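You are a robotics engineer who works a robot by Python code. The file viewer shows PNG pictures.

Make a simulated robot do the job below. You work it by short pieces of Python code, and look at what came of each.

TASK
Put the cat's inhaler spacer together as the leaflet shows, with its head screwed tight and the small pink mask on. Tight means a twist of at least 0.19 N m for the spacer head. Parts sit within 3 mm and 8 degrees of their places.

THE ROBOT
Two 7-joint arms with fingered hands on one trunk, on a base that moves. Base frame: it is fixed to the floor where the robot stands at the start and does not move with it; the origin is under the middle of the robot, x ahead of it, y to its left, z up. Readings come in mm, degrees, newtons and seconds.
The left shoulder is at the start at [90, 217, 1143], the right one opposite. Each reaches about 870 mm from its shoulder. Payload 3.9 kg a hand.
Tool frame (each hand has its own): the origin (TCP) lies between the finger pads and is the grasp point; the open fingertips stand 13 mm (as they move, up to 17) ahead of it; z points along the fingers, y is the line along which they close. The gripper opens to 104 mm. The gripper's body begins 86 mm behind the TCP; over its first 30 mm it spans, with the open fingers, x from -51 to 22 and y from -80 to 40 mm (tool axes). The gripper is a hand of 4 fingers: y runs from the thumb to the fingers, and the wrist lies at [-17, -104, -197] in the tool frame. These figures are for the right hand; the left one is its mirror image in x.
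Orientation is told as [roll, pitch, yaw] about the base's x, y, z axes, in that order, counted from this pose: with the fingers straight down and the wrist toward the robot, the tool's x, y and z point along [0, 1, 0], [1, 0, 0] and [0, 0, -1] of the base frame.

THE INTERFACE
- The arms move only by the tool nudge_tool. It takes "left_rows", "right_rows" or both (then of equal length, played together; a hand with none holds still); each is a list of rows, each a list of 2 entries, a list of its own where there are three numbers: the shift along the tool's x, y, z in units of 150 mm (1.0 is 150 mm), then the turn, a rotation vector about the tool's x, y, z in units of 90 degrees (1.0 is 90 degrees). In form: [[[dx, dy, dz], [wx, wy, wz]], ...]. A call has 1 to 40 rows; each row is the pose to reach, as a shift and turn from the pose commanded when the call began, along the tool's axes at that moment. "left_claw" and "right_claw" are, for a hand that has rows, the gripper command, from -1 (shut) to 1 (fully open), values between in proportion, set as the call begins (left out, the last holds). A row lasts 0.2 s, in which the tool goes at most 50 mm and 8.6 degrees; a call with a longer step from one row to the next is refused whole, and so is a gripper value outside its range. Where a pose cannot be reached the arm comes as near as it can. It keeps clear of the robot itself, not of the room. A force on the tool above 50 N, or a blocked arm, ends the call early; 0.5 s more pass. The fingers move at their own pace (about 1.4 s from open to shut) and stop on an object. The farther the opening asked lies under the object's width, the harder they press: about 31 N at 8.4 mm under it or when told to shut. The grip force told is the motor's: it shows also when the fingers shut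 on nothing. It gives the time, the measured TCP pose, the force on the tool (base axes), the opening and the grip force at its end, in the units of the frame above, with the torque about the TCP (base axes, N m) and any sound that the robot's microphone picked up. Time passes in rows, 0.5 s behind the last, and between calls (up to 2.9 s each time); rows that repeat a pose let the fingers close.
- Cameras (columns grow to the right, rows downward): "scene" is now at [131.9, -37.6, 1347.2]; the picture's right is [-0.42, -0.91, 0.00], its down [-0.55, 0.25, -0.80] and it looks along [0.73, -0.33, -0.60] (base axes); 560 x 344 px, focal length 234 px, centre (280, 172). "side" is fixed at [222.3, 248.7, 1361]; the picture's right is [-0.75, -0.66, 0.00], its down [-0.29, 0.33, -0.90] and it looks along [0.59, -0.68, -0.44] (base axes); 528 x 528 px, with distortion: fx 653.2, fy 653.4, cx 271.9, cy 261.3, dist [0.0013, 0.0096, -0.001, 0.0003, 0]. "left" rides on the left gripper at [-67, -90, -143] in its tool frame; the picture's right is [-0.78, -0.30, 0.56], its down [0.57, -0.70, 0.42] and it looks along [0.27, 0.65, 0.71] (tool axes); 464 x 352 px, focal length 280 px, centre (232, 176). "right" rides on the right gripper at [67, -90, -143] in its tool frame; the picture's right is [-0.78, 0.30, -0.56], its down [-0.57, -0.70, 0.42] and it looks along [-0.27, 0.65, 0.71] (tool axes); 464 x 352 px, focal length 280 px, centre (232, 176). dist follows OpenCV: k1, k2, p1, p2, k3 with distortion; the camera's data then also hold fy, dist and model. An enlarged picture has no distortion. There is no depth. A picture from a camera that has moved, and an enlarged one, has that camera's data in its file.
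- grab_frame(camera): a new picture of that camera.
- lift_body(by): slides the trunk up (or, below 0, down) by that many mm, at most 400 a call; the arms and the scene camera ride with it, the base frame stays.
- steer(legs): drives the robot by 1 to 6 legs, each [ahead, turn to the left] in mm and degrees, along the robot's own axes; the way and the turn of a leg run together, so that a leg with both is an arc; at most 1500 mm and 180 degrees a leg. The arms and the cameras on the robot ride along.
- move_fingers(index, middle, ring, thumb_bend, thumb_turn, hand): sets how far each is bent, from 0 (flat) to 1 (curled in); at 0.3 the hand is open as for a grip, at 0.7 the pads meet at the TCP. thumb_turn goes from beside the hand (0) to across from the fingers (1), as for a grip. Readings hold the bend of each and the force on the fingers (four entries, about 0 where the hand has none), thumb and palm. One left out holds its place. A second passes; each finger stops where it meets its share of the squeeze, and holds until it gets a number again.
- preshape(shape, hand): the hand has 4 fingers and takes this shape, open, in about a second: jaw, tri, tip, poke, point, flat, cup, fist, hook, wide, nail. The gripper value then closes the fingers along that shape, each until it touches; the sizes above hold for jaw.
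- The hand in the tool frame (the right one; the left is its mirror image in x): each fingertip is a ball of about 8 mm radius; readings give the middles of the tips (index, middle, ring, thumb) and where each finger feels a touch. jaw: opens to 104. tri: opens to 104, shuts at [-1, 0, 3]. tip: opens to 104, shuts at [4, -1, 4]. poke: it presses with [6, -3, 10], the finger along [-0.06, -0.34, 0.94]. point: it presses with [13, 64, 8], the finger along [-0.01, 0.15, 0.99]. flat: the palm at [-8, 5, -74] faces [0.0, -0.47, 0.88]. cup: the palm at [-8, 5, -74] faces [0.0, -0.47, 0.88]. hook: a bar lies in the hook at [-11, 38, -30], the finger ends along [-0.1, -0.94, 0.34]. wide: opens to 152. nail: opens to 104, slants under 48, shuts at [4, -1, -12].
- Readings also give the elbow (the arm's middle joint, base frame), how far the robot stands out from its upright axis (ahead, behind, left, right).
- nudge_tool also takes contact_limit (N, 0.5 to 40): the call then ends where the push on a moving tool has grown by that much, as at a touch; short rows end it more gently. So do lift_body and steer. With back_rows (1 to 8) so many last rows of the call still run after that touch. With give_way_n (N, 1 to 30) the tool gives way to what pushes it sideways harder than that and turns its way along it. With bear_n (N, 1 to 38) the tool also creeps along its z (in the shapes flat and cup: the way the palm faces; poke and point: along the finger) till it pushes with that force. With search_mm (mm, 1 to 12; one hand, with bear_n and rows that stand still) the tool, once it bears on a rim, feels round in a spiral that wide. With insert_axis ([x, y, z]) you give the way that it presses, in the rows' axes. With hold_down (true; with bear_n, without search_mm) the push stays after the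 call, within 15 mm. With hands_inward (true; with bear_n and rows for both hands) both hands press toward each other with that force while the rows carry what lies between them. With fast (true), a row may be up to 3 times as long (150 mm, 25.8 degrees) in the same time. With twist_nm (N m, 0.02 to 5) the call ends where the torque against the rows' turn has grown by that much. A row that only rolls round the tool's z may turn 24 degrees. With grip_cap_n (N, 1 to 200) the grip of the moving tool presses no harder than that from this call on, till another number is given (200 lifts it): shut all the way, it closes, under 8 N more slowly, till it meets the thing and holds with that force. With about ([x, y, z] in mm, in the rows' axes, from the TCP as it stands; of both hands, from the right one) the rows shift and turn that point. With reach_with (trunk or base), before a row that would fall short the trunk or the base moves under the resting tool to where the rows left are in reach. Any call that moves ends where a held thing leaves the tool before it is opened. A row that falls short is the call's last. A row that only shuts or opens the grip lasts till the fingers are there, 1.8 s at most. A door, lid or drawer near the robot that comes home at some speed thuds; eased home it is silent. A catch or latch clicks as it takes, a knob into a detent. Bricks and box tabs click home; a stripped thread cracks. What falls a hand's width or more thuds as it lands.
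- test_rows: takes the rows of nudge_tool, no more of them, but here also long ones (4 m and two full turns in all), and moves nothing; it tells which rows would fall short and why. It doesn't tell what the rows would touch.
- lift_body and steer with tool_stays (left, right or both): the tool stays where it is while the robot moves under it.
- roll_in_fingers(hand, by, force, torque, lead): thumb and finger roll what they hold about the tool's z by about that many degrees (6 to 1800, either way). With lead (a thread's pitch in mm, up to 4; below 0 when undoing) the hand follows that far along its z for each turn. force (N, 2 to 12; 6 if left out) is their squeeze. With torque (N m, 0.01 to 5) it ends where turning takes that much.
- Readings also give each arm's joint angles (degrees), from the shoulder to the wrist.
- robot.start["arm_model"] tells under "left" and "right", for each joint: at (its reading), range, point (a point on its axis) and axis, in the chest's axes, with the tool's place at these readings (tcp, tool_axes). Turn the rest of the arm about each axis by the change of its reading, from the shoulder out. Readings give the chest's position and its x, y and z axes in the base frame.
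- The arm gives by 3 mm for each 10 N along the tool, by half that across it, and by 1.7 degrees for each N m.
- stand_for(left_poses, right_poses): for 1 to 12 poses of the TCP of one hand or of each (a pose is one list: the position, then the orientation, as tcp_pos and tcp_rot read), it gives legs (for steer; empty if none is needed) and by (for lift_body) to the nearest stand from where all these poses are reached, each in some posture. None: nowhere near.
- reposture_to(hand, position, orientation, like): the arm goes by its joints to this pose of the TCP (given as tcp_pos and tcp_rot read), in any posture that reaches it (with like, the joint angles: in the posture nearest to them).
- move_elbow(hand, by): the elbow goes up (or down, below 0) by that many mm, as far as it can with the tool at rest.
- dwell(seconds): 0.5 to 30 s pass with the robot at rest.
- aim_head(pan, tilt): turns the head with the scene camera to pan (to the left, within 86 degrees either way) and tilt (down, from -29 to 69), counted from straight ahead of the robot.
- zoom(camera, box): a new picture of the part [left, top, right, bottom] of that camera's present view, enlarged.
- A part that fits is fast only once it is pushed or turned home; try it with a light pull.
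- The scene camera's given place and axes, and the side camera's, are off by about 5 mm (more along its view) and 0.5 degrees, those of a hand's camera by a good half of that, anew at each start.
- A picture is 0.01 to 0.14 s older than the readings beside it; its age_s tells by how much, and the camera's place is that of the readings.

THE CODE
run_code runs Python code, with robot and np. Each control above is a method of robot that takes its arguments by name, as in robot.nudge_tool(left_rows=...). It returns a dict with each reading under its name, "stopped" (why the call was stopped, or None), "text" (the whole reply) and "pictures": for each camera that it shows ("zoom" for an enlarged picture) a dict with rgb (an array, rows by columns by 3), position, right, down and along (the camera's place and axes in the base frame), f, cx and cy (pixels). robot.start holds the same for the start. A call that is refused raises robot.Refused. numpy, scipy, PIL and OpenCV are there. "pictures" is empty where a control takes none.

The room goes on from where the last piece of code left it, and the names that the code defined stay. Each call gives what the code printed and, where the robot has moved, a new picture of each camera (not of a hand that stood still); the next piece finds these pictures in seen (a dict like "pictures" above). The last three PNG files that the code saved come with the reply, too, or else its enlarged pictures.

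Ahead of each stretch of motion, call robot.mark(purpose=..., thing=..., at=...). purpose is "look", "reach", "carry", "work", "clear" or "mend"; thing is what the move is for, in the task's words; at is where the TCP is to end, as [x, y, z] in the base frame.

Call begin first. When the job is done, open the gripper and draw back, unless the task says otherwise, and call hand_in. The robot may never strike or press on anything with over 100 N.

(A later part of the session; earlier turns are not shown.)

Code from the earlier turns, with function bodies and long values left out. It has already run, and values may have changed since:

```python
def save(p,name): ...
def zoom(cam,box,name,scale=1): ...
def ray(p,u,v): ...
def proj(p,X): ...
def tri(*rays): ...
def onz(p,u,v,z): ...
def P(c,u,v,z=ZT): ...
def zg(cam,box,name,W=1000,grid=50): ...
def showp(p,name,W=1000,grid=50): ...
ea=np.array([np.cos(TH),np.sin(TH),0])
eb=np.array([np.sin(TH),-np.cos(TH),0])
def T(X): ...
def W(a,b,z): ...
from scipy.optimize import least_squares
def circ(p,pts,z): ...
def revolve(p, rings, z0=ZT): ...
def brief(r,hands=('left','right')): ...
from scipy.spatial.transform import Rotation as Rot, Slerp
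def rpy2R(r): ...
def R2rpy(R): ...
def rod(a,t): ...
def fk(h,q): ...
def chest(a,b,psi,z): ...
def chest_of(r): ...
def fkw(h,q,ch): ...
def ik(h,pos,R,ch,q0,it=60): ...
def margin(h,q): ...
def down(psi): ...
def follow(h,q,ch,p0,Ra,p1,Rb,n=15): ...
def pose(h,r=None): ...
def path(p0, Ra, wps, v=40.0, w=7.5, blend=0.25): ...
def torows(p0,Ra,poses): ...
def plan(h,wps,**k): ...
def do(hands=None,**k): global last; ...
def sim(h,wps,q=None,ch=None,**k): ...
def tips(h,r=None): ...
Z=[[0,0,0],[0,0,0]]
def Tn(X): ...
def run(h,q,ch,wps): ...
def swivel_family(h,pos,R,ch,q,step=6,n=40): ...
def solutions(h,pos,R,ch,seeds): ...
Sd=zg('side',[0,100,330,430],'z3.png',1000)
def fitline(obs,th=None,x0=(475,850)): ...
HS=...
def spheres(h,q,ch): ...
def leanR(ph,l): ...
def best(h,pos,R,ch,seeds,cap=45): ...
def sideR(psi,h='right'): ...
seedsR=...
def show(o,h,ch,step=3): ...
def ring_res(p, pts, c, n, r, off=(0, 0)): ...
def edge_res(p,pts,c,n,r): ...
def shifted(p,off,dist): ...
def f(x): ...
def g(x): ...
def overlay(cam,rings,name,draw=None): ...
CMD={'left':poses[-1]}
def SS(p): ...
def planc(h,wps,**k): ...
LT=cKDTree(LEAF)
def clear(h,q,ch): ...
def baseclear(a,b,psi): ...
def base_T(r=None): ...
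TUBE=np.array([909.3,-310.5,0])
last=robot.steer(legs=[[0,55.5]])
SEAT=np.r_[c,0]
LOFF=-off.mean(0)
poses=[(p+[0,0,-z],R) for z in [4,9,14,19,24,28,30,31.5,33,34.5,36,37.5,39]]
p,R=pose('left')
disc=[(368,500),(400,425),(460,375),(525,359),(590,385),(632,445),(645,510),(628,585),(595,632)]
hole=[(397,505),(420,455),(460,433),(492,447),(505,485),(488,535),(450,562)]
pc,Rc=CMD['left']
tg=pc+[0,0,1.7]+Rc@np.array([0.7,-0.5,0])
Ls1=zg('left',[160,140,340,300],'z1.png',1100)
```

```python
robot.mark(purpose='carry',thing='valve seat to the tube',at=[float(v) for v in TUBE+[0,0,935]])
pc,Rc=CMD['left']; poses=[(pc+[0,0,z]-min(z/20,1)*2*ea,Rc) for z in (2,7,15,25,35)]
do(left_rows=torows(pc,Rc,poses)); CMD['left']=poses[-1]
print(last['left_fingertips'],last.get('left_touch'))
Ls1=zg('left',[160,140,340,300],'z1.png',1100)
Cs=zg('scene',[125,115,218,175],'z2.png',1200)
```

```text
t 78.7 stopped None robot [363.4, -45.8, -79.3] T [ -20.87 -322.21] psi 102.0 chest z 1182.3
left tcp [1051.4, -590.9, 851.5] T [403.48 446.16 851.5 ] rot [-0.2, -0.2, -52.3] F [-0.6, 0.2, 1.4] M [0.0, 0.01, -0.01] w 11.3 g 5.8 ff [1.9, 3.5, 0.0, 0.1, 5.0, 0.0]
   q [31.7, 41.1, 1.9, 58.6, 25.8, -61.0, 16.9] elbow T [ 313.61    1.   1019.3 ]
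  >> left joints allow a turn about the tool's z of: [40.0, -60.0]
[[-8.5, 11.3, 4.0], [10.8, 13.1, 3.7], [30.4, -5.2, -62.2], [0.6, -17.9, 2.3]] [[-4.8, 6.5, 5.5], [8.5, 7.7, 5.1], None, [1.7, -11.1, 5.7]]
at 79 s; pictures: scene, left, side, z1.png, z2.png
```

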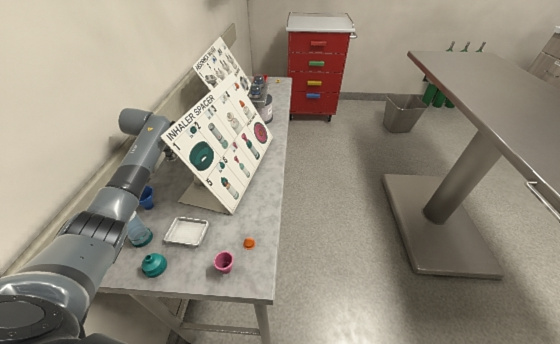

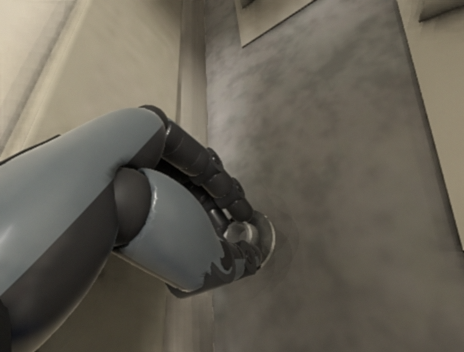

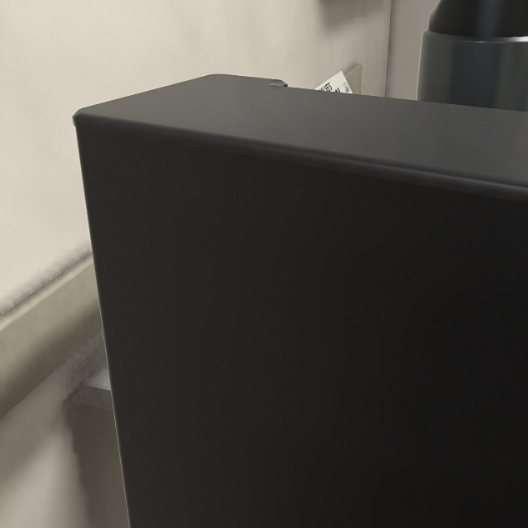

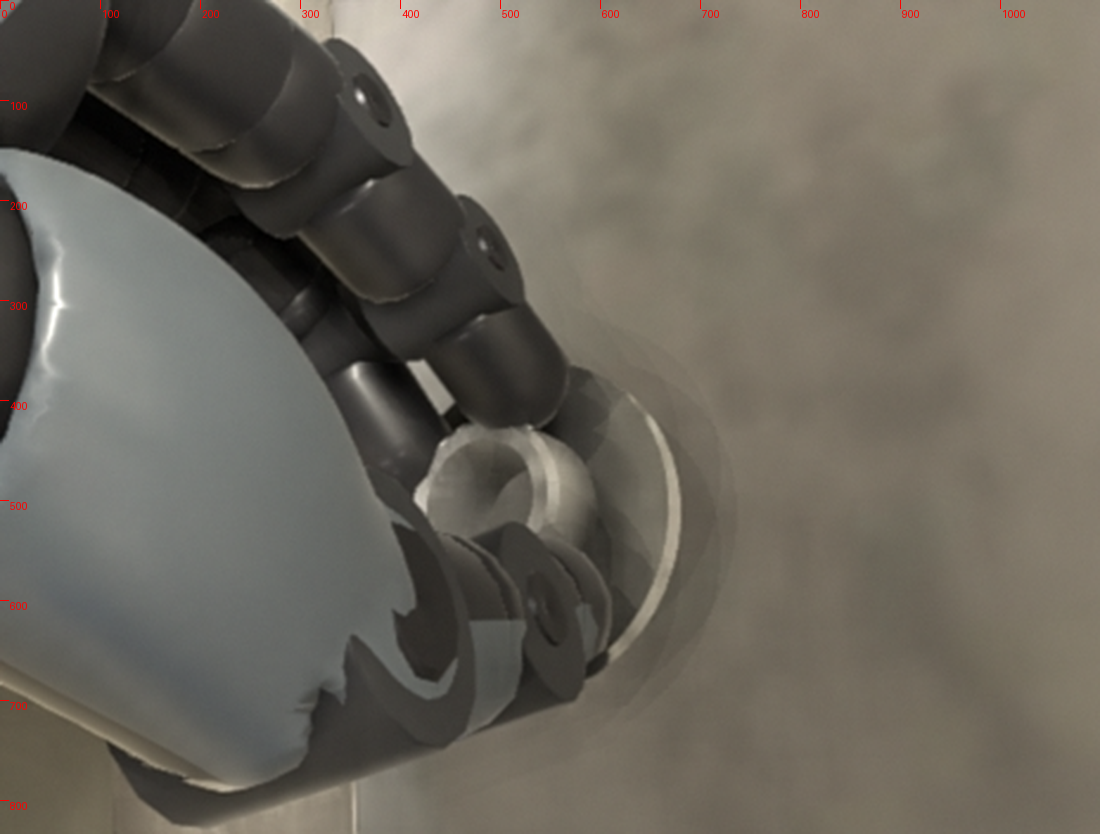

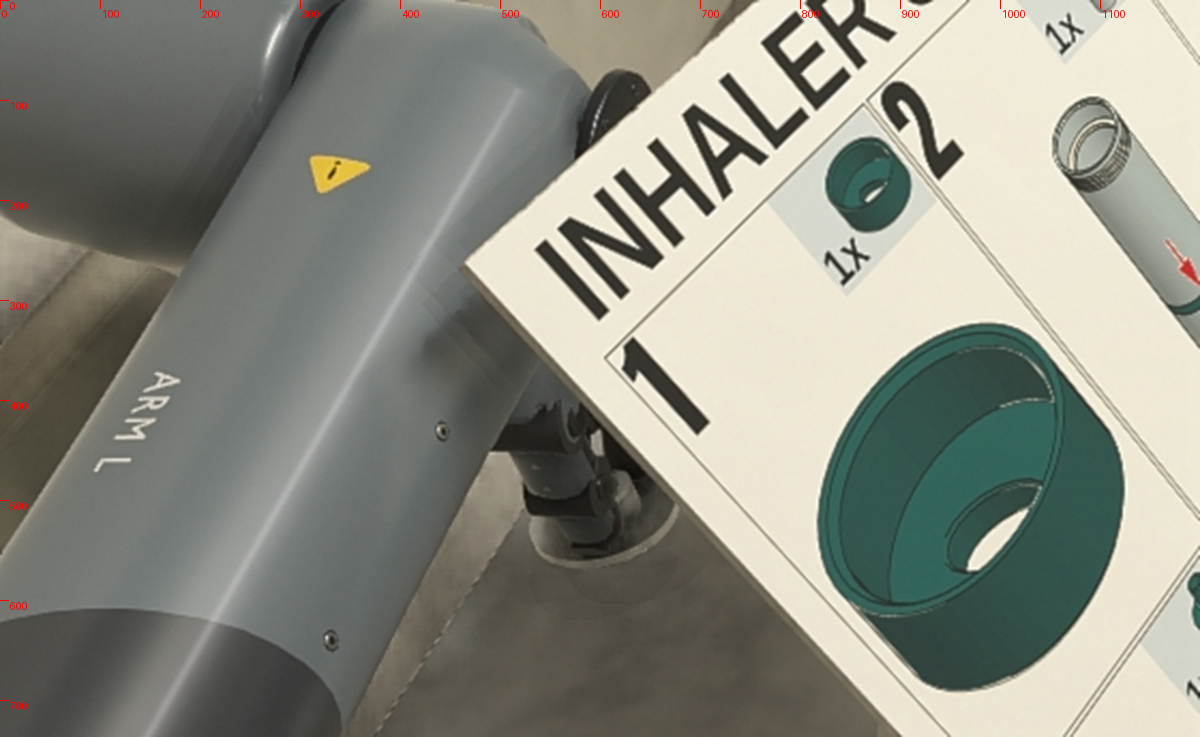

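```python
ch=chest_of(last)
for ph in (75,55):
    wps=[(W(404,440,930),down(75)),(W(402,400,995),down(75)),(W(392,250,1000),down(72)),(TUBE+[0,0,958],down(ph)),(TUBE+[0,0,933],down(ph))]
    o=sim('left',wps); show(o,'left',ch,2); print()
```

```text
[ 32.  42.   2.  60.  26. -62.  17.] 0.0 m 53 elbow [ 317.   -1. 1022.] wrist [ 394.  338. 1058.] (39, 13, 36)
[ 32.  45.   5.  68.  27. -72.  18.] 0.0 m 43 elbow [ 330.   -2. 1032.] wrist [ 393.  330. 1123.] (40, 16, 26)
[ 27.  47.  10.  83.  29. -83.  20.] 0.0 m 32 elbow [ 349.  -21. 1029.] wrist [ 391.  291. 1181.] (42, 31, 58)
[ 15.  45.  18. 101.  29. -91.  23.] 0.0 m 24 elbow [ 365.  -70. 1002.] wrist [ 384.  222. 1194.] (50, 36, 65)
[  3.  41.  25. 118.  29. -97.  25.] 0.0 m 18 elbow [ 368. -126.  974.] wrist [ 376.  147. 1193.] (43, 43, 88)
[-10.  34.  30. 132.  30. -97.  23.] 0.0 m 12 elbow [ 356. -195.  950.] wrist [ 372.   75. 1172.] (55, 50, 95)
[-20.  26.  32. 139.  28. -93.  19.] 0.0 m 5 elbow [ 334. -257.  938.] wrist [ 370.   27. 1139.] (67, 46, 128)
[-21.  25.  31. 139.  27. -91.  18.] 0.0 m 5 elbow [ 330. -262.  937.] wrist [ 370.   27. 1130.] (67, 44, 131)

[ 32.  42.   2.  60.  26. -62.  17.] 0.0 m 53 elbow [ 317.   -1. 1022.] wrist [ 394.  338. 1058.] (39, 13, 36)
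[ 32.  45.   5.  68.  27. -72.  18.] 0.0 m 43 elbow [ 330.   -2. 1032.] wrist [ 393.  330. 1123.] (40, 16, 26)
[ 27.  47.  10.  83.  29. -83.  20.] 0.0 m 32 elbow [ 349.  -21. 1029.] wrist [ 391.  291. 1181.] (42, 31, 58)
[ 15.  45.  18. 101.  29. -91.  23.] 0.0 m 24 elbow [ 365.  -70. 1002.] wrist [ 384.  222. 1194.] (50, 36, 65)
[  3.  41.  25. 118.  29. -97.  25.] 0.0 m 18 elbow [ 368. -126.  974.] wrist [ 376.  147. 1193.] (43, 43, 88)
[  -8.   34.   26.  132.   21. -101.   34.] 0.0 m 12 elbow [ 353. -189.  948.] wrist [ 351.   80. 1172.] (58, 49, 99)
[-18.  27.  24. 139.  12. -99.  39.] 0.0 m 5 elbow [ 332. -246.  935.] wrist [ 334.   37. 1139.] (80, 45, 133)
[-19.  26.  23. 139.  12. -97.  39.] 0.0 m 5 elbow [ 329. -252.  935.] wrist [ 334.   37. 1130.] (83, 43, 136)
at 79 s; pictures: none, as the robot has not moved
```

```python
wps=[(W(406,442,930),down(75)),(W(404,400,995),down(75)),(W(392,250,1000),down(72)),(TUBE+[0,0,975]+20*eb,down(62)),(TUBE+[0,0,952],down(60))]
rows,end=planc('left',wps,v=32,blend=0.2); print(len(rows),robot.test_rows(left_rows=rows)['text'])
do(left_rows=rows); CMD['left']=end
print(clear('left',np.array(last['left_joint angles']),chest_of(last)),last['left_fingertips'],last.get('left_touch'))
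Ls1=zg('left',[190,170,350,320],'z1.png',1100)
Cs=zg('scene',[80,175,173,255],'z2.png',1200)
```

```text
16 every row is in reach
left fingertips at the last pose, as now bent (base frame): [[913.0, -324.0, 948.0], [925.0, -309.0, 948.0], [922.0, -283.0, 1015.0], [894.0, -299.0, 949.0]]
t 81.6 stopped stopped in row 12 (left hand): the held thing left the tool; the commanded pose is now the measured one robot [363.4, -45.8, -79.4] T [ -20.87 -322.21] psi 102.1 chest z 1182.8
left tcp [967.9, -421.7, 997.4] T [391.74 257.85 997.4 ] rot [0.2, -0.3, -48.8] F [-0.7, -0.3, -0.4] M [0.04, 0.03, -0.01] w 0.0 g 0.0 ff [0.0, 0.0, 0.1, 0.0, 0.1, 0.0]
   q [4.1, 40.4, 24.7, 117.8, 27.4, -97.4, 24.8] elbow T [ 365.27 -118.09  973.9 ]
  >> left joints allow a turn about the tool's z of: [210.0, -40.0]
  >> heard: thud
  >> stopped in row 12 (left hand): the held thing left the tool; the commanded pose is now the measured one
(46, 42, 86) [[-7.8, 5.4, 3.6], [11.4, 5.3, 4.4], [30.5, -8.1, -53.8], [-0.3, -9.8, 3.2]] None
at 82 s; pictures: scene, left, side, z1.png, z2.png
```

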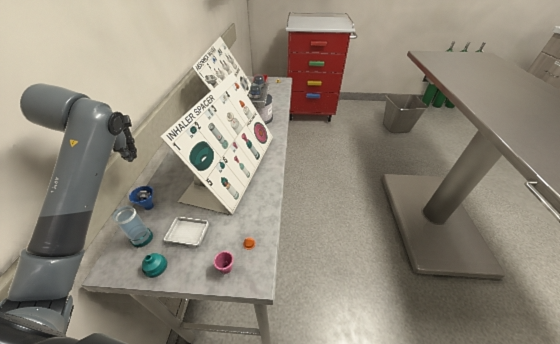

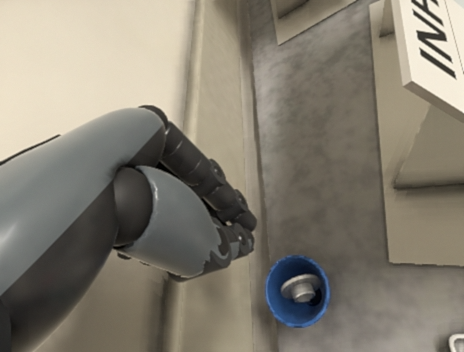

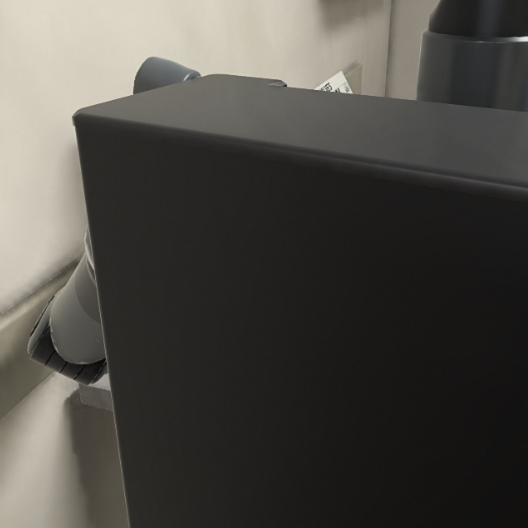

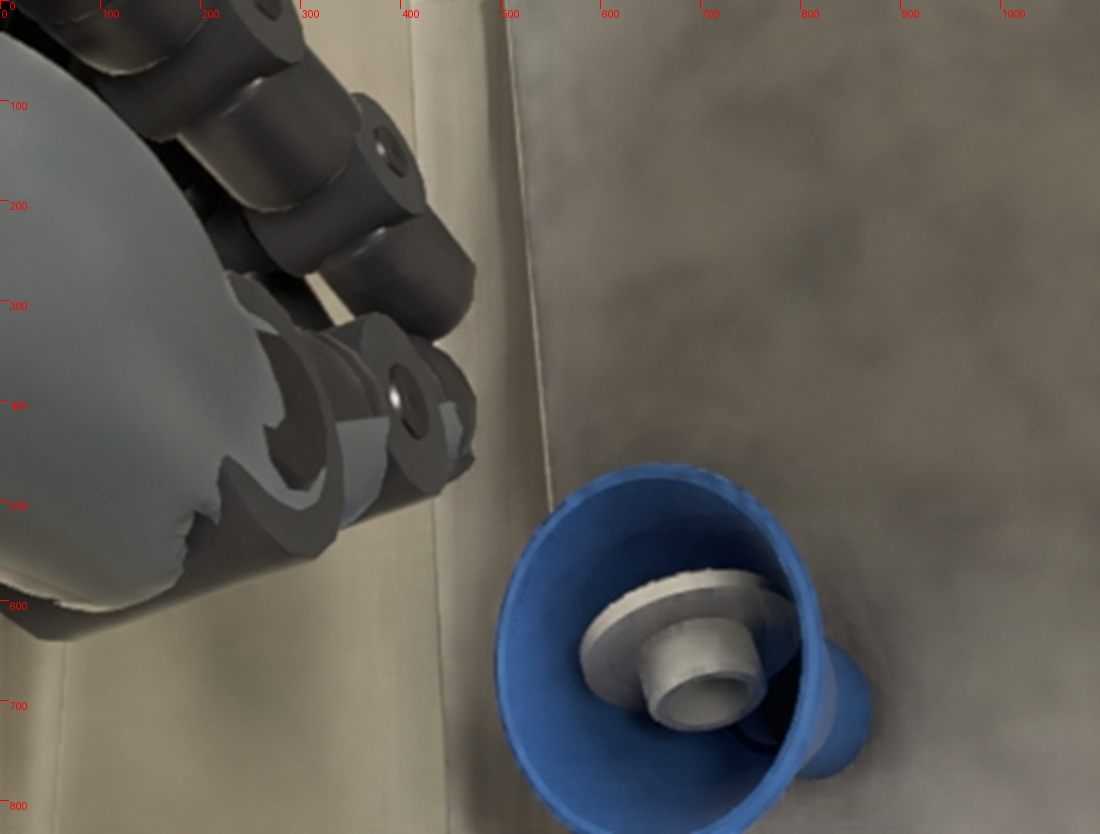

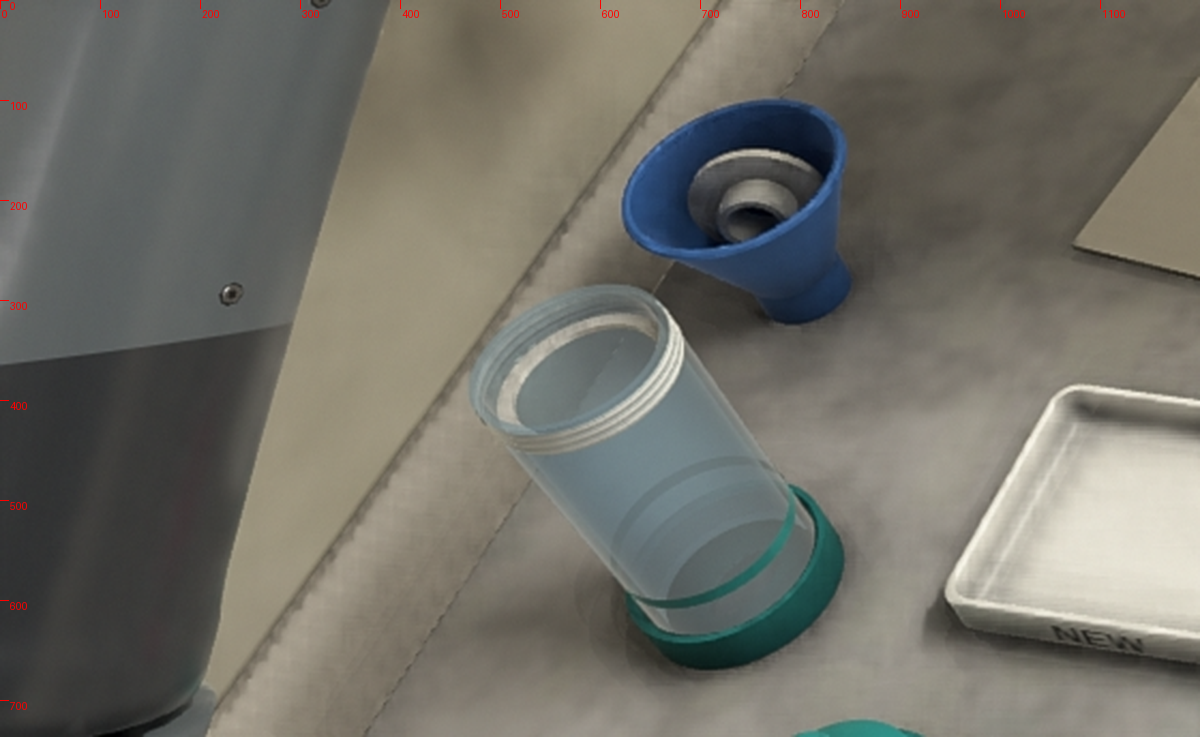

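```python
M1=zg('left',[255,250,345,335],'z1.png',1200)
M2=zg('scene',[105,170,180,225],'z2.png',1300)
```

```text
at 82 s; pictures: z1.png, z2.png
```

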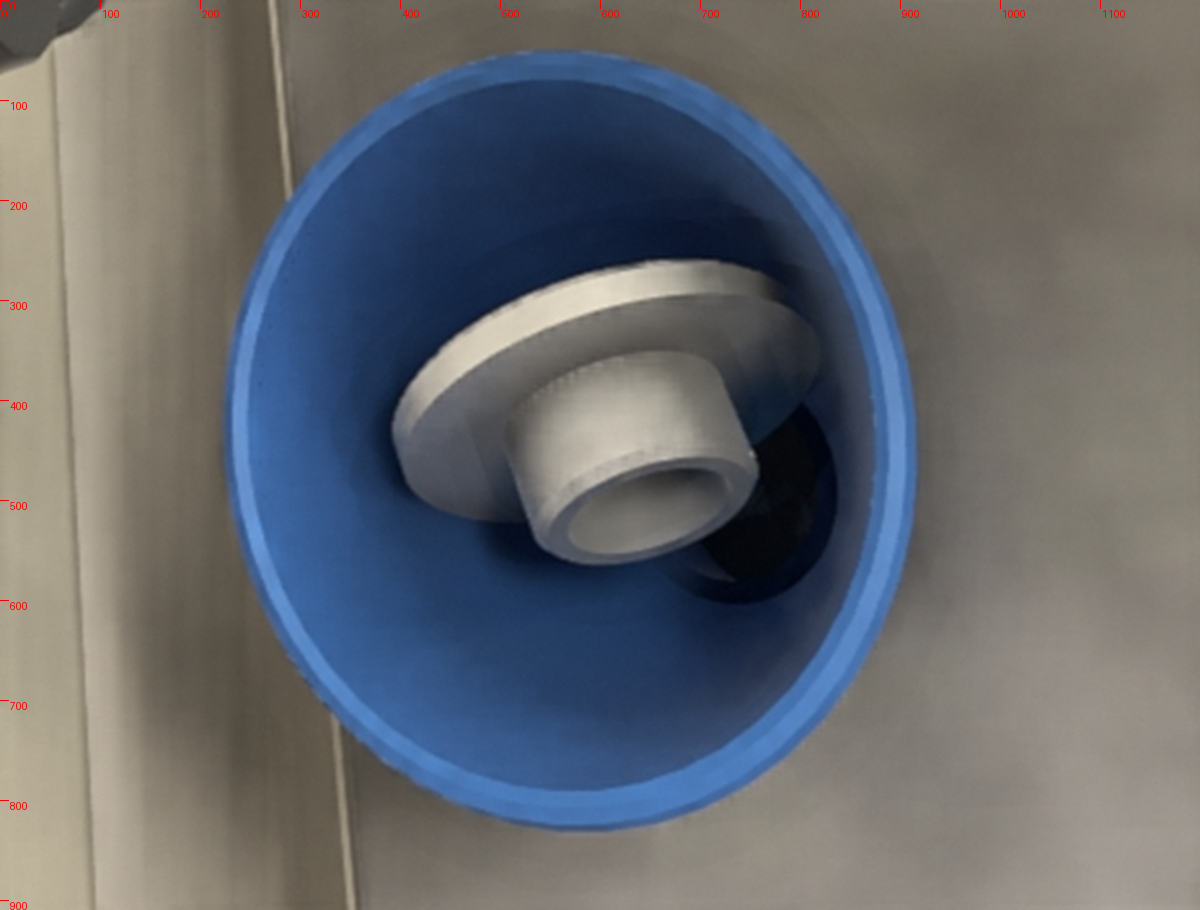

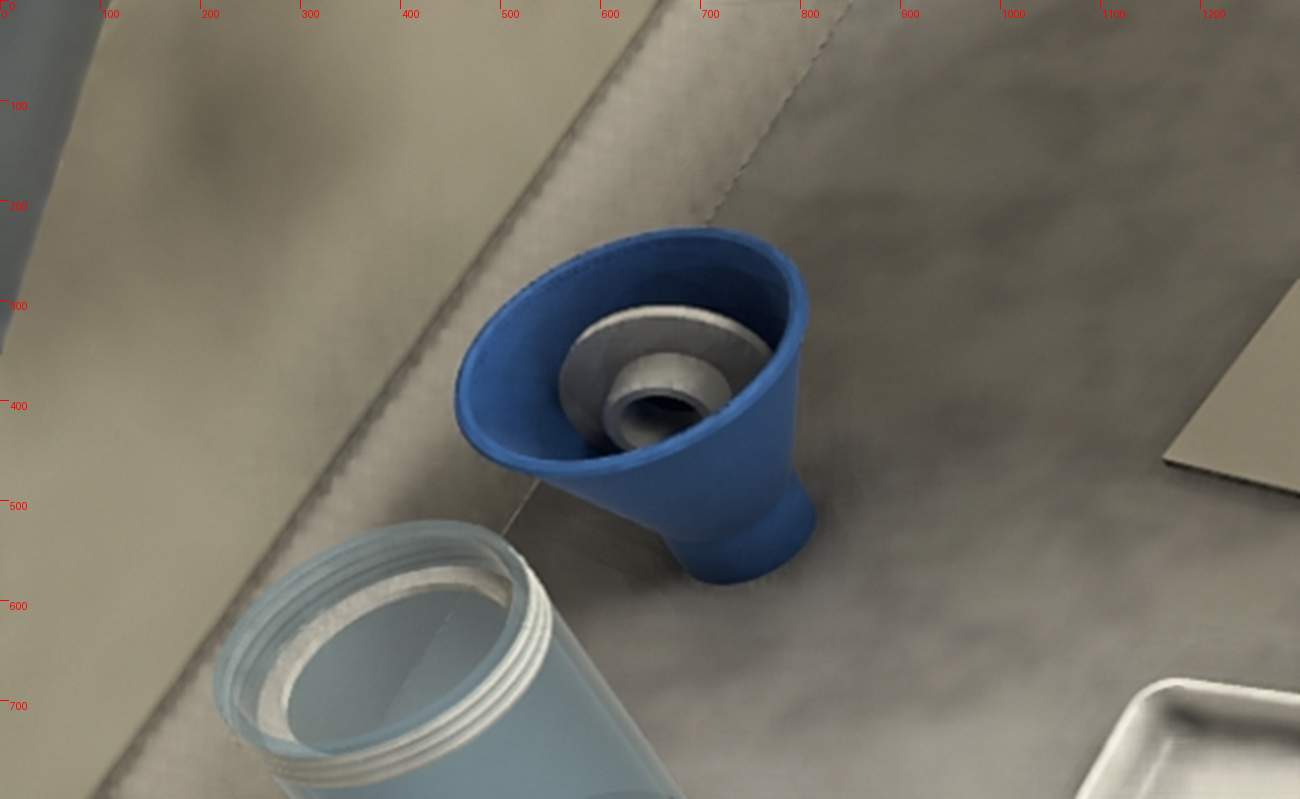

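```python
ZT=800.5
blue=revolve(SS(Sd),[[(541,630),(550,640),(566,644),(582,640),(589,630)],[(499,540),(520,517),(560,509),(600,516),(620,535),(600,555),(558,563),(515,557)]],ZT); print(blue)
rimL=[(226,430),(265,250),(380,105),(560,50),(730,105),(860,260),(916,460),(870,665),(740,790),(580,830),(420,790),(280,640)]
rimLi=[(248,430),(285,262),(395,130),(560,80),(715,130),(830,275),(876,460),(835,640),(715,755),(580,791),(430,757),(298,625)]
rimC=[(454,400),(490,320),(580,255),(700,226),(785,255),(808,305),(770,385),(680,445),(570,475),(480,452)]
neckC=[(690,570),(725,584),(780,567),(812,535),(817,515)]
dL=[(412,440),(450,378),(550,318),(660,295),(760,297),(810,330),(818,365),(790,415),(420,495),(470,518)]
dbL=[(392,425),(430,360),(530,293),(650,262),(740,265)]
hL=[(567,528),(600,490),(690,469),(738,482),(715,520),(660,545),(600,554)]
dC=[(559,385),(585,337),(660,318),(730,330),(770,357),(585,437)]
hC=[(617,420),(635,401),(665,395),(697,405),(707,415),(630,442)]
def f2(x):
    c=np.r_[x[:2],ZT]; up=np.array([0,0,1.]); C_=shifted(M2,x[5:7],0); sc=x[7:10]; n=np.array([np.sin(x[10])*np.cos(x[11]),np.sin(x[10])*np.sin(x[11]),np.cos(x[10])])
    o=ring_res(M1,rimL,c+up*x[2],up,x[3])+ring_res(M1,rimLi,c+up*(x[2]+0.7),up,x[4])+ring_res(C_,rimC,c+up*x[2],up,x[3])+ring_res(C_,neckC,c,up,14.0)
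    o+=ring_res(M1,dL,sc+n*2.8,n,21.05)+ring_res(M1,dbL,sc,n,21.05)+ring_res(M1,hL,sc+n*12.7,n,7.9)+ring_res(C_,dC,sc+n*2.8,n,21.05)+ring_res(C_,hC,sc+n*12.7,n,7.9)
    return np.r_[o,x[5:7]*0.03]
c0=W(411,243,0)
s=least_squares(f2,np.r_[c0[:2],56,30,28,0,0,c0[:2],840,1.2,np.radians(130)],loss='soft_l1',f_scale=0.3); x=s.x
print('mask',x[:5],T(np.r_[x[:2],0]),'scene off',x[5:7],'seat',T(x[7:10]),'tilt',np.degrees(x[10]),'spigot azimuth psi',22.7-np.degrees(x[11]),'rms',np.sqrt(np.mean(s.fun**2)))
BLUE=x.copy()
n=np.array([np.sin(x[10])*np.cos(x[11]),np.sin(x[10])*np.sin(x[11]),np.cos(x[10])]); upv=np.array([0,0,1.])-n*n[2]; upv/=np.linalg.norm(upv)
for nm,X in {'disc top edge':x[7:10]+21*upv+1.4*n,'spigot mouth top':x[7:10]+11.2*upv+12.7*n,'disc low edge':x[7:10]-21*upv+1.4*n}.items(): print(nm,T(X)-T(np.r_[x[:2],ZT+x[2]]))
```

```text
{'c': array([ 981.17, -401.08]), 'd': array([27.56, 66.78]), 'h': array([ 0.  , 61.64]), 'res': 1.57}
mask [ 979.63 -399.9    61.59   33.46   30.59] [410.97 242.26   0.  ] scene off [-4.55  5.  ] seat [412.97 248.48 841.75] tilt 79.44242568621175 spigot azimuth psi -107.00181390433444 rms 0.32659484300259767
disc top edge [2.72 8.57 0.57]
spigot mouth top [-1.05 -3.77 -6.99]
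disc low edge [  0.47   1.22 -40.72]
at 82 s; pictures: none, as the robot has not moved
```

```python
BL=np.r_[BLUE[:2],0]; up=np.array([0,0,1.])
def az(psi): return ea*np.cos(np.radians(psi))+eb*np.sin(np.radians(psi))
def sideP(psi,pitch):
    z=az(psi)*np.cos(np.radians(pitch))-up*np.sin(np.radians(pitch)); y=az(psi+90); return np.c_[np.cross(y,z),y,z]
def rotv(v,deg): return Rot.from_rotvec(np.array(v)/np.linalg.norm(v)*np.radians(deg)).as_matrix()
def tiltR(dpsi,th): return rotv(np.cross(up,az(dpsi)),th)
def yawR(g): return rotv(up,-g)   # adds g to psi
OB={'tube':(T(TUBE)[:2],27,921),'head':(T([813,-267,0])[:2],27,853),'pink':(T([646,-344.5,0])[:2],24,848),'orange':(T([629,-428.5,0])[:2],17,826)}
def handsph(h,p,R,op):
    sx=-1 if h=='left' else 1; t=op/2+8
    L_=HS[:8]+[((0,-t,3),9),((0,-t-8,-20),11),((0,-0.4*t-35,-50),14),((0,-52,-88),21),((11,t,3),9),((-11,t,3),9),((12,0.6*t+26,-12),10),((-11,0.6*t+26,-12),10),((12,0.5*t+30,-40),11),((-11,0.5*t+30,-40),11),((10,22,-82),15),((-10,22,-82),15),((-17,-104,-197),54)]
    return np.array([p+R@(np.array(v)*[sx,1,1]) for v,_ in L_]),np.array([r for _,r in L_])
def obst(X,rr,skip=()):
    X=Tn(X); o={}
    for k,(c,r,zt) in OB.items():
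        if k in skip: continue
        o[k]=(np.hypot(np.maximum(0,np.linalg.norm(X[:,:2]-c,axis=1)-r),np.maximum(0,X[:,2]-zt))-rr).min()
    A_=X[:,0]+(X[:,1]-300)*0.014; dz=np.maximum(0,np.maximum(845-X[:,2],X[:,2]-962))
    o['wall']=np.minimum(487-A_-rr,np.hypot(np.maximum(0,472-A_),dz)-rr).min(); o['leaf']=(LT.query(X)[0]-rr).min()
    dx=np.hypot(np.maximum(0,-X[:,0]),np.maximum(0,-5-X[:,1])); o['table']=(np.hypot(dx,np.maximum(0,X[:,2]-ZT))-rr).min()
    dt=np.hypot(np.maximum(0,np.abs(X[:,0]-257)-52),np.maximum(0,np.abs(X[:,1]-160)-43)); o['tray']=(np.hypot(dt,np.maximum(0,X[:,2]-815))-rr).min()
    return {k:int(round(v)) for k,v in o.items()}
def armsph(h,q,ch):
    p,R,pts=fkw(h,q,ch)
    return np.array([pts[1]*(1-s)+pts[3]*s for s in np.linspace(0,1,5)]+[pts[3]*(1-s)+pts[5]*s for s in np.linspace(0.2,1,6)]),np.array([68]*5+[54]*6)
for pz in (-10,0,8):
    for pit in (20,30):
        print(pz,pit,obst(*handsph('right',BL+up*(ZT+41),sideP(pz,pit),74)))
hg=41; R0g=sideP(3,24)
def pourpose(th,g,lip,dp=48):
    Rf=yawR(g)@tiltR(dp,th); L=az(dp)*33.5+up*(61.6-hg)
    return lip-Rf@L,Rf@R0g
for g in (-50,-80,-110,-140):
    d=48+g; lip=W(257,160,ZT+8)-az(d)*22
    for th in (100,125):
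        p_,R_=pourpose(th,g,lip); print(g,d,th,T(p_).round(),obst(*handsph('right',p_,R_,45)))
```

```text
-10 20 {'tube': 23, 'head': 82, 'pink': 67, 'orange': 81, 'wall': 38, 'leaf': 13, 'table': 9, 'tray': 20}
-10 30 {'tube': 23, 'head': 87, 'pink': 87, 'orange': 108, 'wall': 36, 'leaf': 18, 'table': 17, 'tray': 44}
0 20 {'tube': 18, 'head': 48, 'pink': 54, 'orange': 89, 'wall': 46, 'leaf': 50, 'table': 9, 'tray': 18}
0 30 {'tube': 17, 'head': 58, 'pink': 78, 'orange': 116, 'wall': 44, 'leaf': 53, 'table': 17, 'tray': 39}
8 20 {'tube': 10, 'head': 22, 'pink': 54, 'orange': 105, 'wall': 45, 'leaf': 80, 'table': 9, 'tray': 18}
8 30 {'tube': 10, 'head': 38, 'pink': 80, 'orange': 131, 'wall': 45, 'leaf': 77, 'table': 17, 'tray': 36}
-50 -2 100 [221. 161. 845.] {'tube': 27, 'head': 84, 'pink': 91, 'orange': 114, 'wall': 83, 'leaf': 8, 'table': 5, 'tray': -9}
-50 -2 125 [237. 161. 848.] {'tube': 6, 'head': 65, 'pink': 111, 'orange': 124, 'wall': 11, 'leaf': 47, 'table': 6, 'tray': -8}
-80 -32 100 [226. 179. 845.] {'tube': 27, 'head': 94, 'pink': 100, 'orange': 121, 'wall': 93, 'leaf': 41, 'table': 5, 'tray': -9}
-80 -32 125 [240. 170. 848.] {'tube': -20, 'head': 58, 'pink': 107, 'orange': 140, 'wall': 7, 'leaf': 66, 'table': 6, 'tray': -8}
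-110 -62 100 [240. 192. 845.] {'tube': 31, 'head': 86, 'pink': 119, 'orange': 130, 'wall': 97, 'leaf': 60, 'table': 5, 'tray': -9}
-110 -62 125 [248. 177. 848.] {'tube': -12, 'head': 29, 'pink': 111, 'orange': 136, 'wall': 43, 'leaf': 83, 'table': 6, 'tray': -8}
-140 -92 100 [258. 196. 845.] {'tube': 14, 'head': 53, 'pink': 138, 'orange': 149, 'wall': 122, 'leaf': 59, 'table': 5, 'tray': -9}
-140 -92 125 [258. 180. 848.] {'tube': 5, 'head': 27, 'pink': 114, 'orange': 141, 'wall': 113, 'leaf': 76, 'table': 6, 'tray': -8}
at 82 s; pictures: none, as the robot has not moved
```

```python
hg=34; PZ,PIT=0,30; R0g=sideP(PZ,PIT); DP=48
pG=BL+up*(ZT+hg)
print('grip',obst(*handsph('right',pG,R0g,66)))
def seq(g,thmax=125):
    d=DP+g; lip=W(257,162,ZT+9)-az(d)*18; out=[(pG,R0g),(pG+up*25-ea*10,R0g)]
    for s_,pos in [(0.12,W(365,232,925)),(0.45,W(300,205,945)),(0.85,W(262,190,900))]:
        out.append((pos,yawR(g*s_)@tiltR(DP,80*s_)@R0g))
    for th in (85,100,112,thmax): out.append(pourpose(th,g,lip+up*(12 if th==85 else 0),DP))
    return out
def evalseq(h,q,ch,sq,op=40):
    o=sim(h,sq[1:],q=q,ch=ch,v=30,w=8,blend=0.1); m=min(margin(h,x[0]) for x in o); e=max(x[1] for x in o); worst={}
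    for x in o:
        p_,R_,_=fkw(h,x[0],ch); X1,r1=handsph(h,p_,R_,op); X2,r2=armsph(h,x[0],ch)
        for k,v in obst(np.r_[X1,X2],np.r_[r1,r2]).items(): worst[k]=min(worst.get(k,999),v)
    return o,m,e,worst
b=base_T()
for psi,z in [(55,1183),(42,1183),(42,1260)]:
    ch=chest(b[0],b[1],psi,z); sol=solutions('right',pG,R0g,ch,seedsR[:4]); sol.sort(key=lambda q:(q[5]>0,q[4]>0,q[2]))
    print('stand',psi,z,len(sol))
    for g in (-110,-140):
        res=[]
        for q in sol[::6]:
            o,m,e,wst=evalseq('right',q,ch,seq(g)); res.append((m if e<0.01 else -e*100,q,o[-1][0],wst))
        res.sort(key=lambda t:-t[0])
        for m,q,q2,wst in res[:2]: print('  g',g,round(m),q.round(),q2.round(),wst)
```

```text
grip {'tube': 19, 'head': 54, 'pink': 74, 'orange': 112, 'wall': 44, 'leaf': 53, 'table': 10, 'tray': 32}
stand 55 1183 34
  g -110 15 [ 37.  22. -60.  70. -26. -34. 154.] [  88.    1. -116.   58.   74. -100.   33.] {'tube': -19, 'head': 21, 'pink': 44, 'orange': 66, 'wall': 33, 'leaf': -26, 'table': 6, 'tray': -9}
  g -110 9 [ 30.  14. -46.  69. -28. -31. 139.] [  80.    3. -106.   57.   61. -106.   30.] {'tube': -19, 'head': 21, 'pink': 31, 'orange': 60, 'wall': 33, 'leaf': -26, 'table': 6, 'tray': -9}
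  g -140 19 [ 37.  22. -60.  70. -26. -34. 154.] [  94.   12. -121.   87.   55.  -89.   33.] {'tube': 2, 'head': 28, 'pink': 44, 'orange': 66, 'wall': 47, 'leaf': -31, 'table': 6, 'tray': -9}
  g -140 19 [ 30.  14. -46.  69. -28. -31. 139.] [  83.   16. -111.   86.   42.  -96.   26.] {'tube': 2, 'head': 28, 'pink': 31, 'orange': 60, 'wall': 47, 'leaf': -31, 'table': 6, 'tray': -9}
stand 42 1183 38
  g -110 6 [ 32.  43. -61.  84. -26. -41. 167.] [  87.   23. -115.   79.   75. -103.   44.] {'tube': -19, 'head': 21, 'pink': 57, 'orange': 74, 'wall': 33, 'leaf': -26, 'table': 6, 'tray': -9}
  g -110 4 [ 23.  34. -47.  83. -27. -38. 152.] [  77.   26. -103.   79.   62. -111.   41.] {'tube': -19, 'head': 21, 'pink': 42, 'orange': 61, 'wall': 33, 'leaf': -26, 'table': 6, 'tray': -9}
  g -140 13 [ 23.  34. -47.  83. -27. -38. 152.] [  78.   35. -110.  100.   41. -102.   33.] {'tube': 2, 'head': 28, 'pink': 42, 'orange': 61, 'wall': 47, 'leaf': -31, 'table': 6, 'tray': -9}
  g -140 9 [ 17.  23. -35.  83. -28. -35. 136.] [  69.   36. -100.   98.   31. -106.   26.] {'tube': 2, 'head': 28, 'pink': 27, 'orange': 52, 'wall': 47, 'leaf': -31, 'table': 6, 'tray': -9}
stand 42 1260 16
  g -110 9 [ 21.  25. -43.  65. -47. -27. 165.] [  77.   15. -118.   64.   71.  -98.   43.] {'tube': -19, 'head': 21, 'pink': 54, 'orange': 80, 'wall': 33, 'leaf': -26, 'table': 6, 'tray': -9}
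  g -110 5 [ 12.  -4.  -6.  65. -44. -14. 115.] [  60.   17.  -92.   61.   42. -110.   33.] {'tube': -19, 'head': 21, 'pink': 41, 'orange': 85, 'wall': 33, 'leaf': -26, 'table': 6, 'tray': -9}
  g -140 14 [ 12.  -4.  -6.  65. -44. -14. 115.] [  59.   29.  -99.   85.   22. -101.   25.] {'tube': 2, 'head': 28, 'pink': 41, 'orange': 85, 'wall': 47, 'leaf': -31, 'table': 6, 'tray': -9}
  g -140 9 [ 21.  25. -43.  65. -47. -27. 165.] [  85.   20. -130.   89.   54.  -86.   45.] {'tube': 2, 'head': 28, 'pink': 54, 'orange': 80, 'wall': 47, 'leaf': -31, 'table': 6, 'tray': -9}
at 82 s; pictures: none, as the robot has not moved
```

```python
def seq(g,thmax=125):
    d=DP+g; lip=W(255,160,ZT+19)-az(d)*18; out=[(pG,R0g),(pG+up*35-ea*12,R0g)]
    for th,gg,pos in [(25,0,W(375,222,925)),(55,0.2,W(330,195,935)),(72,0.65,W(280,190,915)),(82,1,W(258,195,880))]:
        out.append((pos,yawR(g*gg)@tiltR(DP,th)@R0g))
    for th in (92,102,112,thmax): out.append(pourpose(th,g,lip,DP))
    return out
for psi in (55,50):
  ch=chest(b[0],b[1],psi,1183)
  for q0 in ([30,14,-46,69,-28,-31,139.],[37,22,-60,70,-26,-34,154.],[20,5,-25,69,-28,-25,120.]):
    q,e=ik('right',pG,R0g,ch,np.array(q0))
    for g in (-140,-150):
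        o,m,e,wst=evalseq('right',q,ch,seq(g)); print(psi,g,round(m),round(e,3),q.round(),o[-1][0].round(),T(o[-1][2][3]).round(),wst)
q=np.array(last['left_joint angles']); p,R=pose('left')
for psi in np.linspace(102,54,9):
    ch=chest(b[0],b[1],psi,1183); q,e=ik('left',p,R,ch,q); print(round(psi),q.round(),round(e,3),T(fkw('left',q,ch)[2][3]).round(),obst(*armsph('left',q,ch)))
o=sim('left',[(W(380,20,985),down(68)),(W(375,-85,900),down(62))],q=q,ch=ch); show(o,'left',ch)
```

```text
55 -140 11 0.0 [ 30.  14. -46.  69. -28. -31. 139.] [  68.   18.  -95.   85.   25. -104.   15.] [  -3.  102. 1085.] {'tube': 4, 'head': 26, 'pink': 32, 'orange': 60, 'wall': 47, 'leaf': -17, 'table': 15, 'tray': 0}
55 -150 13 0.0 [ 30.  14. -46.  69. -28. -31. 139.] [  67.   23.  -96.   92.   17. -100.   10.] [ -26.  114. 1082.] {'tube': 6, 'head': 15, 'pink': 32, 'orange': 60, 'wall': 47, 'leaf': -17, 'table': 15, 'tray': 1}
55 -140 14 0.0 [ 37.  22. -60.  70. -26. -34. 154.] [  76.   19. -103.   87.   34. -101.   21.] [  12.  107. 1120.] {'tube': 4, 'head': 26, 'pink': 44, 'orange': 66, 'wall': 47, 'leaf': -17, 'table': 15, 'tray': 0}
55 -150 18 0.0 [ 37.  22. -60.  70. -26. -34. 154.] [  75.   23. -103.   94.   26.  -97.   17.] [  -9.  119. 1119.] {'tube': 6, 'head': 15, 'pink': 44, 'orange': 66, 'wall': 47, 'leaf': -17, 'table': 15, 'tray': 1}
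55 -140 6 0.0 [ 23.   1. -30.  68. -29. -28. 118.] [  58.   16.  -85.   82.   11. -106.    5.] [ -19.   85. 1040.] {'tube': 4, 'head': 26, 'pink': 23, 'orange': 61, 'wall': 47, 'leaf': -17, 'table': 15, 'tray': 0}
55 -150 7 0.0 [ 23.   1. -30.  68. -29. -28. 118.] [  56.   21.  -85.   89.    5. -101.    0.] [ -43.   95. 1036.] {'tube': 6, 'head': 15, 'pink': 23, 'orange': 61, 'wall': 47, 'leaf': -17, 'table': 15, 'tray': 1}
50 -140 8 0.0 [ 26.  19. -43.  75. -28. -33. 139.] [  65.   25.  -93.   90.   23. -107.   16.] [   1.  118. 1080.] {'tube': 4, 'head': 26, 'pink': 31, 'orange': 57, 'wall': 47, 'leaf': -17, 'table': 15, 'tray': 0}
50 -150 12 0.0 [ 26.  19. -43.  75. -28. -33. 139.] [  63.   29.  -93.   97.   16. -102.   11.] [ -21.  128. 1077.] {'tube': 6, 'head': 15, 'pink': 31, 'orange': 57, 'wall': 47, 'leaf': -17, 'table': 15, 'tray': 1}
50 -140 11 0.0 [ 33.  28. -57.  75. -26. -36. 155.] [  73.   26. -101.   92.   32. -104.   22.] [  16.  124. 1115.] {'tube': 4, 'head': 26, 'pink': 45, 'orange': 65, 'wall': 47, 'leaf': -17, 'table': 15, 'tray': 0}
50 -150 15 0.0 [ 33.  28. -57.  75. -26. -36. 155.] [  71.   30. -101.   98.   24. -100.   17.] [  -5.  135. 1112.] {'tube': 6, 'head': 15, 'pink': 45, 'orange': 65, 'wall': 47, 'leaf': -17, 'table': 15, 'tray': 1}
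50 -140 3 0.0 [ 19.   5. -28.  74. -28. -30. 118.] [  56.   23.  -83.   88.   10. -109.    7.] [ -15.  102. 1038.] {'tube': 4, 'head': 26, 'pink': 21, 'orange': 57, 'wall': 47, 'leaf': -17, 'table': 15, 'tray': 0}
50 -150 4 0.0 [ 19.   5. -28.  74. -28. -30. 118.] [  53.   27.  -83.   94.    4. -104.    1.] [ -38.  111. 1034.] {'tube': 6, 'head': 15, 'pink': 21, 'orange': 57, 'wall': 47, 'leaf': -17, 'table': 15, 'tray': 1}
102 [  4.  40.  24. 118.  27. -97.  25.] 0.0 [ 364. -119.  973.] {'tube': 129, 'head': 129, 'pink': 236, 'orange': 326, 'wall': 46, 'leaf': 134, 'table': 139, 'tray': 222}
96 [ 12.  41.  14. 114.  27. -96.  27.] 0.0 [ 375. -125.  980.] {'tube': 135, 'head': 140, 'pink': 250, 'orange': 340, 'wall': 36, 'leaf': 134, 'table': 148, 'tray': 232}
90 [ 19.  40.   5. 111.  26. -95.  29.] 0.0 [ 383. -130.  988.] {'tube': 140, 'head': 151, 'pink': 261, 'orange': 349, 'wall': 31, 'leaf': 134, 'table': 157, 'tray': 241}
84 [ 27.  38.  -4. 106.  26. -93.  29.] 0.0 [ 386. -136.  996.] {'tube': 146, 'head': 161, 'pink': 270, 'orange': 355, 'wall': 30, 'leaf': 134, 'table': 167, 'tray': 248}
78 [ 34.  34. -11. 101.  25. -92.  30.] 0.0 [ 387. -142. 1005.] {'tube': 151, 'head': 172, 'pink': 278, 'orange': 360, 'wall': 33, 'leaf': 134, 'table': 178, 'tray': 255}
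72 [ 41.  30. -18.  96.  25. -90.  30.] 0.0 [ 384. -149. 1016.] {'tube': 157, 'head': 183, 'pink': 285, 'orange': 365, 'wall': 41, 'leaf': 134, 'table': 191, 'tray': 262}
66 [ 47.  25. -23.  89.  25. -87.  30.] 0.0 [ 379. -156. 1028.] {'tube': 164, 'head': 195, 'pink': 292, 'orange': 369, 'wall': 47, 'leaf': 134, 'table': 205, 'tray': 270}
60 [ 53.  19. -28.  82.  26. -84.  29.] 0.0 [ 371. -163. 1043.] {'tube': 172, 'head': 208, 'pink': 297, 'orange': 372, 'wall': 54, 'leaf': 134, 'table': 222, 'tray': 280}
54 [ 59.  13. -32.  74.  27. -80.  28.] 0.0 [ 361. -171. 1061.] {'tube': 182, 'head': 219, 'pink': 303, 'orange': 376, 'wall': 62, 'leaf': 134, 'table': 241, 'tray': 288}
[ 57.  13. -32.  77.  27. -82.  29.] 0.0 m 33 elbow [ 364. -178. 1054.] wrist [ 373.  143. 1193.] (62, 43, 88)
[ 41.  21. -29. 105.  24. -93.  31.] 0.0 m 22 elbow [ 381. -251.  997.] wrist [ 366.   42. 1188.] (37, 50, 116)
[  25.   27.  -25.  128.   23. -100.   32.] 0.0 m 15 elbow [ 379. -338.  958.] wrist [ 358.  -68. 1179.] (34, 56, 197)
[  2.  33. -24. 142.  14. -93.  33.] 0.0 m 2 elbow [ 342. -453.  935.] wrist [ 345. -157. 1120.] (73, 49, 286)
[ -8.  29. -23. 143.   8. -89.  28.] 0.021 m 1 elbow [ 299. -485.  924.] wrist [ 343. -183. 1092.] (96, 47, 318)
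at 82 s; pictures: none, as the robot has not moved
```

```python
ch=chest(b[0],b[1],54,1183); qg,e=ik('right',pG,R0g,ch,np.array([37,22,-60,70,-26,-34,154.]))
def seq(g=-146,thmax=125):
    d=DP+g; lip=W(253,160,ZT+20)-az(d)*18; out=[(pG,R0g),(pG+up*40-ea*12,R0g)]
    for th,gg,pos in [(0,0,W(385,225,950)),(12,0.1,W(345,160,985)),(45,0.35,W(290,140,965)),(68,0.75,W(258,165,915)),(82,1,W(256,195,875))]:
        out.append((pos,yawR(g*gg)@tiltR(DP,th)@R0g))
    for th in (92,102,112,thmax): out.append(pourpose(th,g,lip,DP))
    return out
o,m,e,wst=evalseq('right',qg,ch,seq())
for x in o[::2]:
    p_,R_,pts=fkw('right',x[0],ch); print(T(p_).round(),'wrist',T(pts[5]).round(),x[0].round(),obst(*handsph('right',p_,R_,40)),obst(*armsph('right',x[0],ch))['leaf'])
```

```text
[409. 242. 842.] wrist [230. 138. 925.] [ 37.  24. -59.  73. -25. -36. 153.] {'tube': 24, 'head': 60, 'pink': 77, 'orange': 115, 'wall': 47, 'leaf': 52, 'table': 18, 'tray': 40} 53
[396. 238. 892.] wrist [217. 134. 976.] [ 38.  30. -59.  85. -16. -42. 147.] {'tube': 25, 'head': 99, 'pink': 104, 'orange': 140, 'wall': 60, 'leaf': 42, 'table': 68, 'tray': 70} 60
[384. 223. 948.] wrist [ 206.  119. 1031.] [ 39.  35. -58.  97.  -9. -51. 142.] {'tube': 35, 'head': 138, 'pink': 144, 'orange': 180, 'wall': 71, 'leaf': 30, 'table': 124, 'tray': 114} 89
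[357. 179. 975.] wrist [ 174.  117. 1087.] [ 42.  46. -58. 113.  13. -53. 131.] {'tube': 46, 'head': 137, 'pink': 189, 'orange': 220, 'wall': 95, 'leaf': 30, 'table': 152, 'tray': 139} 123
[334. 156. 981.] wrist [ 164.  137. 1124.] [ 50.  54. -59. 118.  38. -53. 116.] {'tube': 49, 'head': 132, 'pink': 204, 'orange': 239, 'wall': 113, 'leaf': 30, 'table': 156, 'tray': 144} 128
[316. 150. 975.] wrist [ 176.  170. 1147.] [ 58.  57. -61. 115.  63. -56.  97.] {'tube': 47, 'head': 127, 'pink': 198, 'orange': 230, 'wall': 124, 'leaf': 23, 'table': 147, 'tray': 133} 111
[298. 143. 968.] wrist [ 199.  197. 1160.] [ 65.  54. -62. 107.  82. -65.  79.] {'tube': 42, 'head': 117, 'pink': 187, 'orange': 223, 'wall': 134, 'leaf': 21, 'table': 138, 'tray': 124} 90
[286. 143. 958.] wrist [ 228.  214. 1162.] [ 70.  50. -63.  98.  90. -74.  62.] {'tube': 40, 'head': 106, 'pink': 172, 'orange': 218, 'wall': 136, 'leaf': 15, 'table': 128, 'tray': 113} 69
[277. 150. 945.] wrist [ 257.  218. 1157.] [ 73.  44. -66.  91.  91. -80.  46.] {'tube': 35, 'head': 95, 'pink': 160, 'orange': 202, 'wall': 134, 'leaf': 18, 'table': 115, 'tray': 101} 51
[269. 156. 933.] wrist [ 284.  213. 1148.] [ 76.  39. -69.  85.  91. -86.  32.] {'tube': 32, 'head': 86, 'pink': 151, 'orange': 187, 'wall': 129, 'leaf': 18, 'table': 102, 'tray': 88} 41
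[261. 163. 920.] wrist [ 308.  199. 1135.] [ 78.  35. -73.  81.  89. -90.  19.] {'tube': 28, 'head': 80, 'pink': 144, 'orange': 175, 'wall': 126, 'leaf': 27, 'table': 89, 'tray': 74} 41
[257. 173. 905.] wrist [ 319.  176. 1119.] [ 79.  33. -78.  81.  84. -89.   7.] {'tube': 25, 'head': 74, 'pink': 143, 'orange': 166, 'wall': 115, 'leaf': 45, 'table': 72, 'tray': 58} 51
[257. 185. 888.] wrist [ 319.  151. 1100.] [ 79.  33. -82.  85.  77. -87.  -2.] {'tube': 18, 'head': 69, 'pink': 147, 'orange': 162, 'wall': 116, 'leaf': 54, 'table': 54, 'tray': 39} 65
[257. 198. 869.] wrist [ 310.  123. 1073.] [ 79.  33. -88.  89.  67. -83.  -7.] {'tube': 20, 'head': 62, 'pink': 153, 'orange': 161, 'wall': 124, 'leaf': 48, 'table': 31, 'tray': 17} 85
[258. 198. 859.] wrist [ 304.   71. 1036.] [ 79.  30. -96.  93.  52. -85.   6.] {'tube': 9, 'head': 44, 'pink': 132, 'orange': 156, 'wall': 125, 'leaf': 55, 'table': 17, 'tray': 2} 123
[257. 187. 863.] wrist [ 296.   16. 1000.] [  80.   26. -104.   95.   39.  -93.   18.] {'tube': 10, 'head': 26, 'pink': 107, 'orange': 150, 'wall': 128, 'leaf': 64, 'table': 19, 'tray': 4} 158
[256. 181. 864.] wrist [293.  -7. 977.] [  80.   22. -108.   93.   35.  -97.   23.] {'tube': 9, 'head': 19, 'pink': 98, 'orange': 147, 'wall': 129, 'leaf': 70, 'table': 20, 'tray': 6} 171
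at 82 s; pictures: none, as the robot has not moved
```

```python
robot.mark(purpose='mend',thing='valve seat lying in the blue mask',at=[float(v) for v in W(385,-35,925)])
last=robot.steer(legs=[[0,47.5]],tool_stays='left'); brief(last)
ch=chest_of(last); print(clear('left',np.array(last['left_joint angles']),ch))
wps=[(W(385,60,985),down(68)),(W(388,-35,935),down(66))]
o=sim('left',wps); show(o,'left',ch,2)
```

```text
t 90.0 stopped None robot [365.0, -49.7, -31.0] T [ -20.9 -318. ] psi 53.7 chest z 1180.8
left tcp [973.4, -412.1, 998.1] T [400.52 251.11 998.1 ] rot [0.0, -0.3, -48.1] F [-0.1, 0.1, -0.8] M [-0.01, -0.03, 0.01] w 0.0 g 7.9 ff [0.0, 0.0, 0.0, 0.1, 0.1, 0.0]
   q [58.1, 12.3, -30.4, 75.1, 25.9, -81.4, 27.0] elbow T [ 361.43 -172.92 1057.  ]
right tcp [576.4, -612.6, 1170.3] T [ -43.1   282.88 1170.3 ] rot [0.0, 0.0, -31.1] F [0.1, 0.1, -0.5] M [-0.01, 0.01, -0.02] w 103.2 g 0.1 ff [0.0, 0.0, 0.0, 0.0, 0.0, 0.0]
   q [3.2, 85.1, 29.7, 126.6, 83.7, -89.3, 34.7] elbow T [-374.86   60.96 1172.9 ]
(54, 35, 94)
[ 56.  13. -30.  78.  25. -83.  27.] 0.0 m 32 elbow [ 363. -182. 1048.] wrist [ 380.  136. 1193.] (55, 36, 96)
[ 46.  17. -29.  97.  23. -90.  29.] 0.0 m 25 elbow [ 373. -227. 1008.] wrist [ 373.   72. 1189.] (47, 41, 106)
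[ 35.  22. -26. 114.  22. -97.  31.] 0.0 m 18 elbow [ 376. -281.  974.] wrist [ 366.   -2. 1184.] (37, 48, 147)
[ 22.  26. -24. 128.  21. -99.  31.] 0.0 m 16 elbow [ 369. -344.  947.] wrist [ 361.  -72. 1166.] (44, 51, 206)
[  9.  29. -22. 137.  18. -95.  29.] 0.0 m 7 elbow [ 350. -412.  932.] wrist [ 361. -129. 1136.] (64, 40, 262)
[  7.  30. -22. 138.  18. -95.  29.] 0.0 m 6 elbow [ 347. -423.  931.] wrist [ 361. -137. 1132.] (67, 38, 270)
at 90 s; pictures: scene, right, left, side
```

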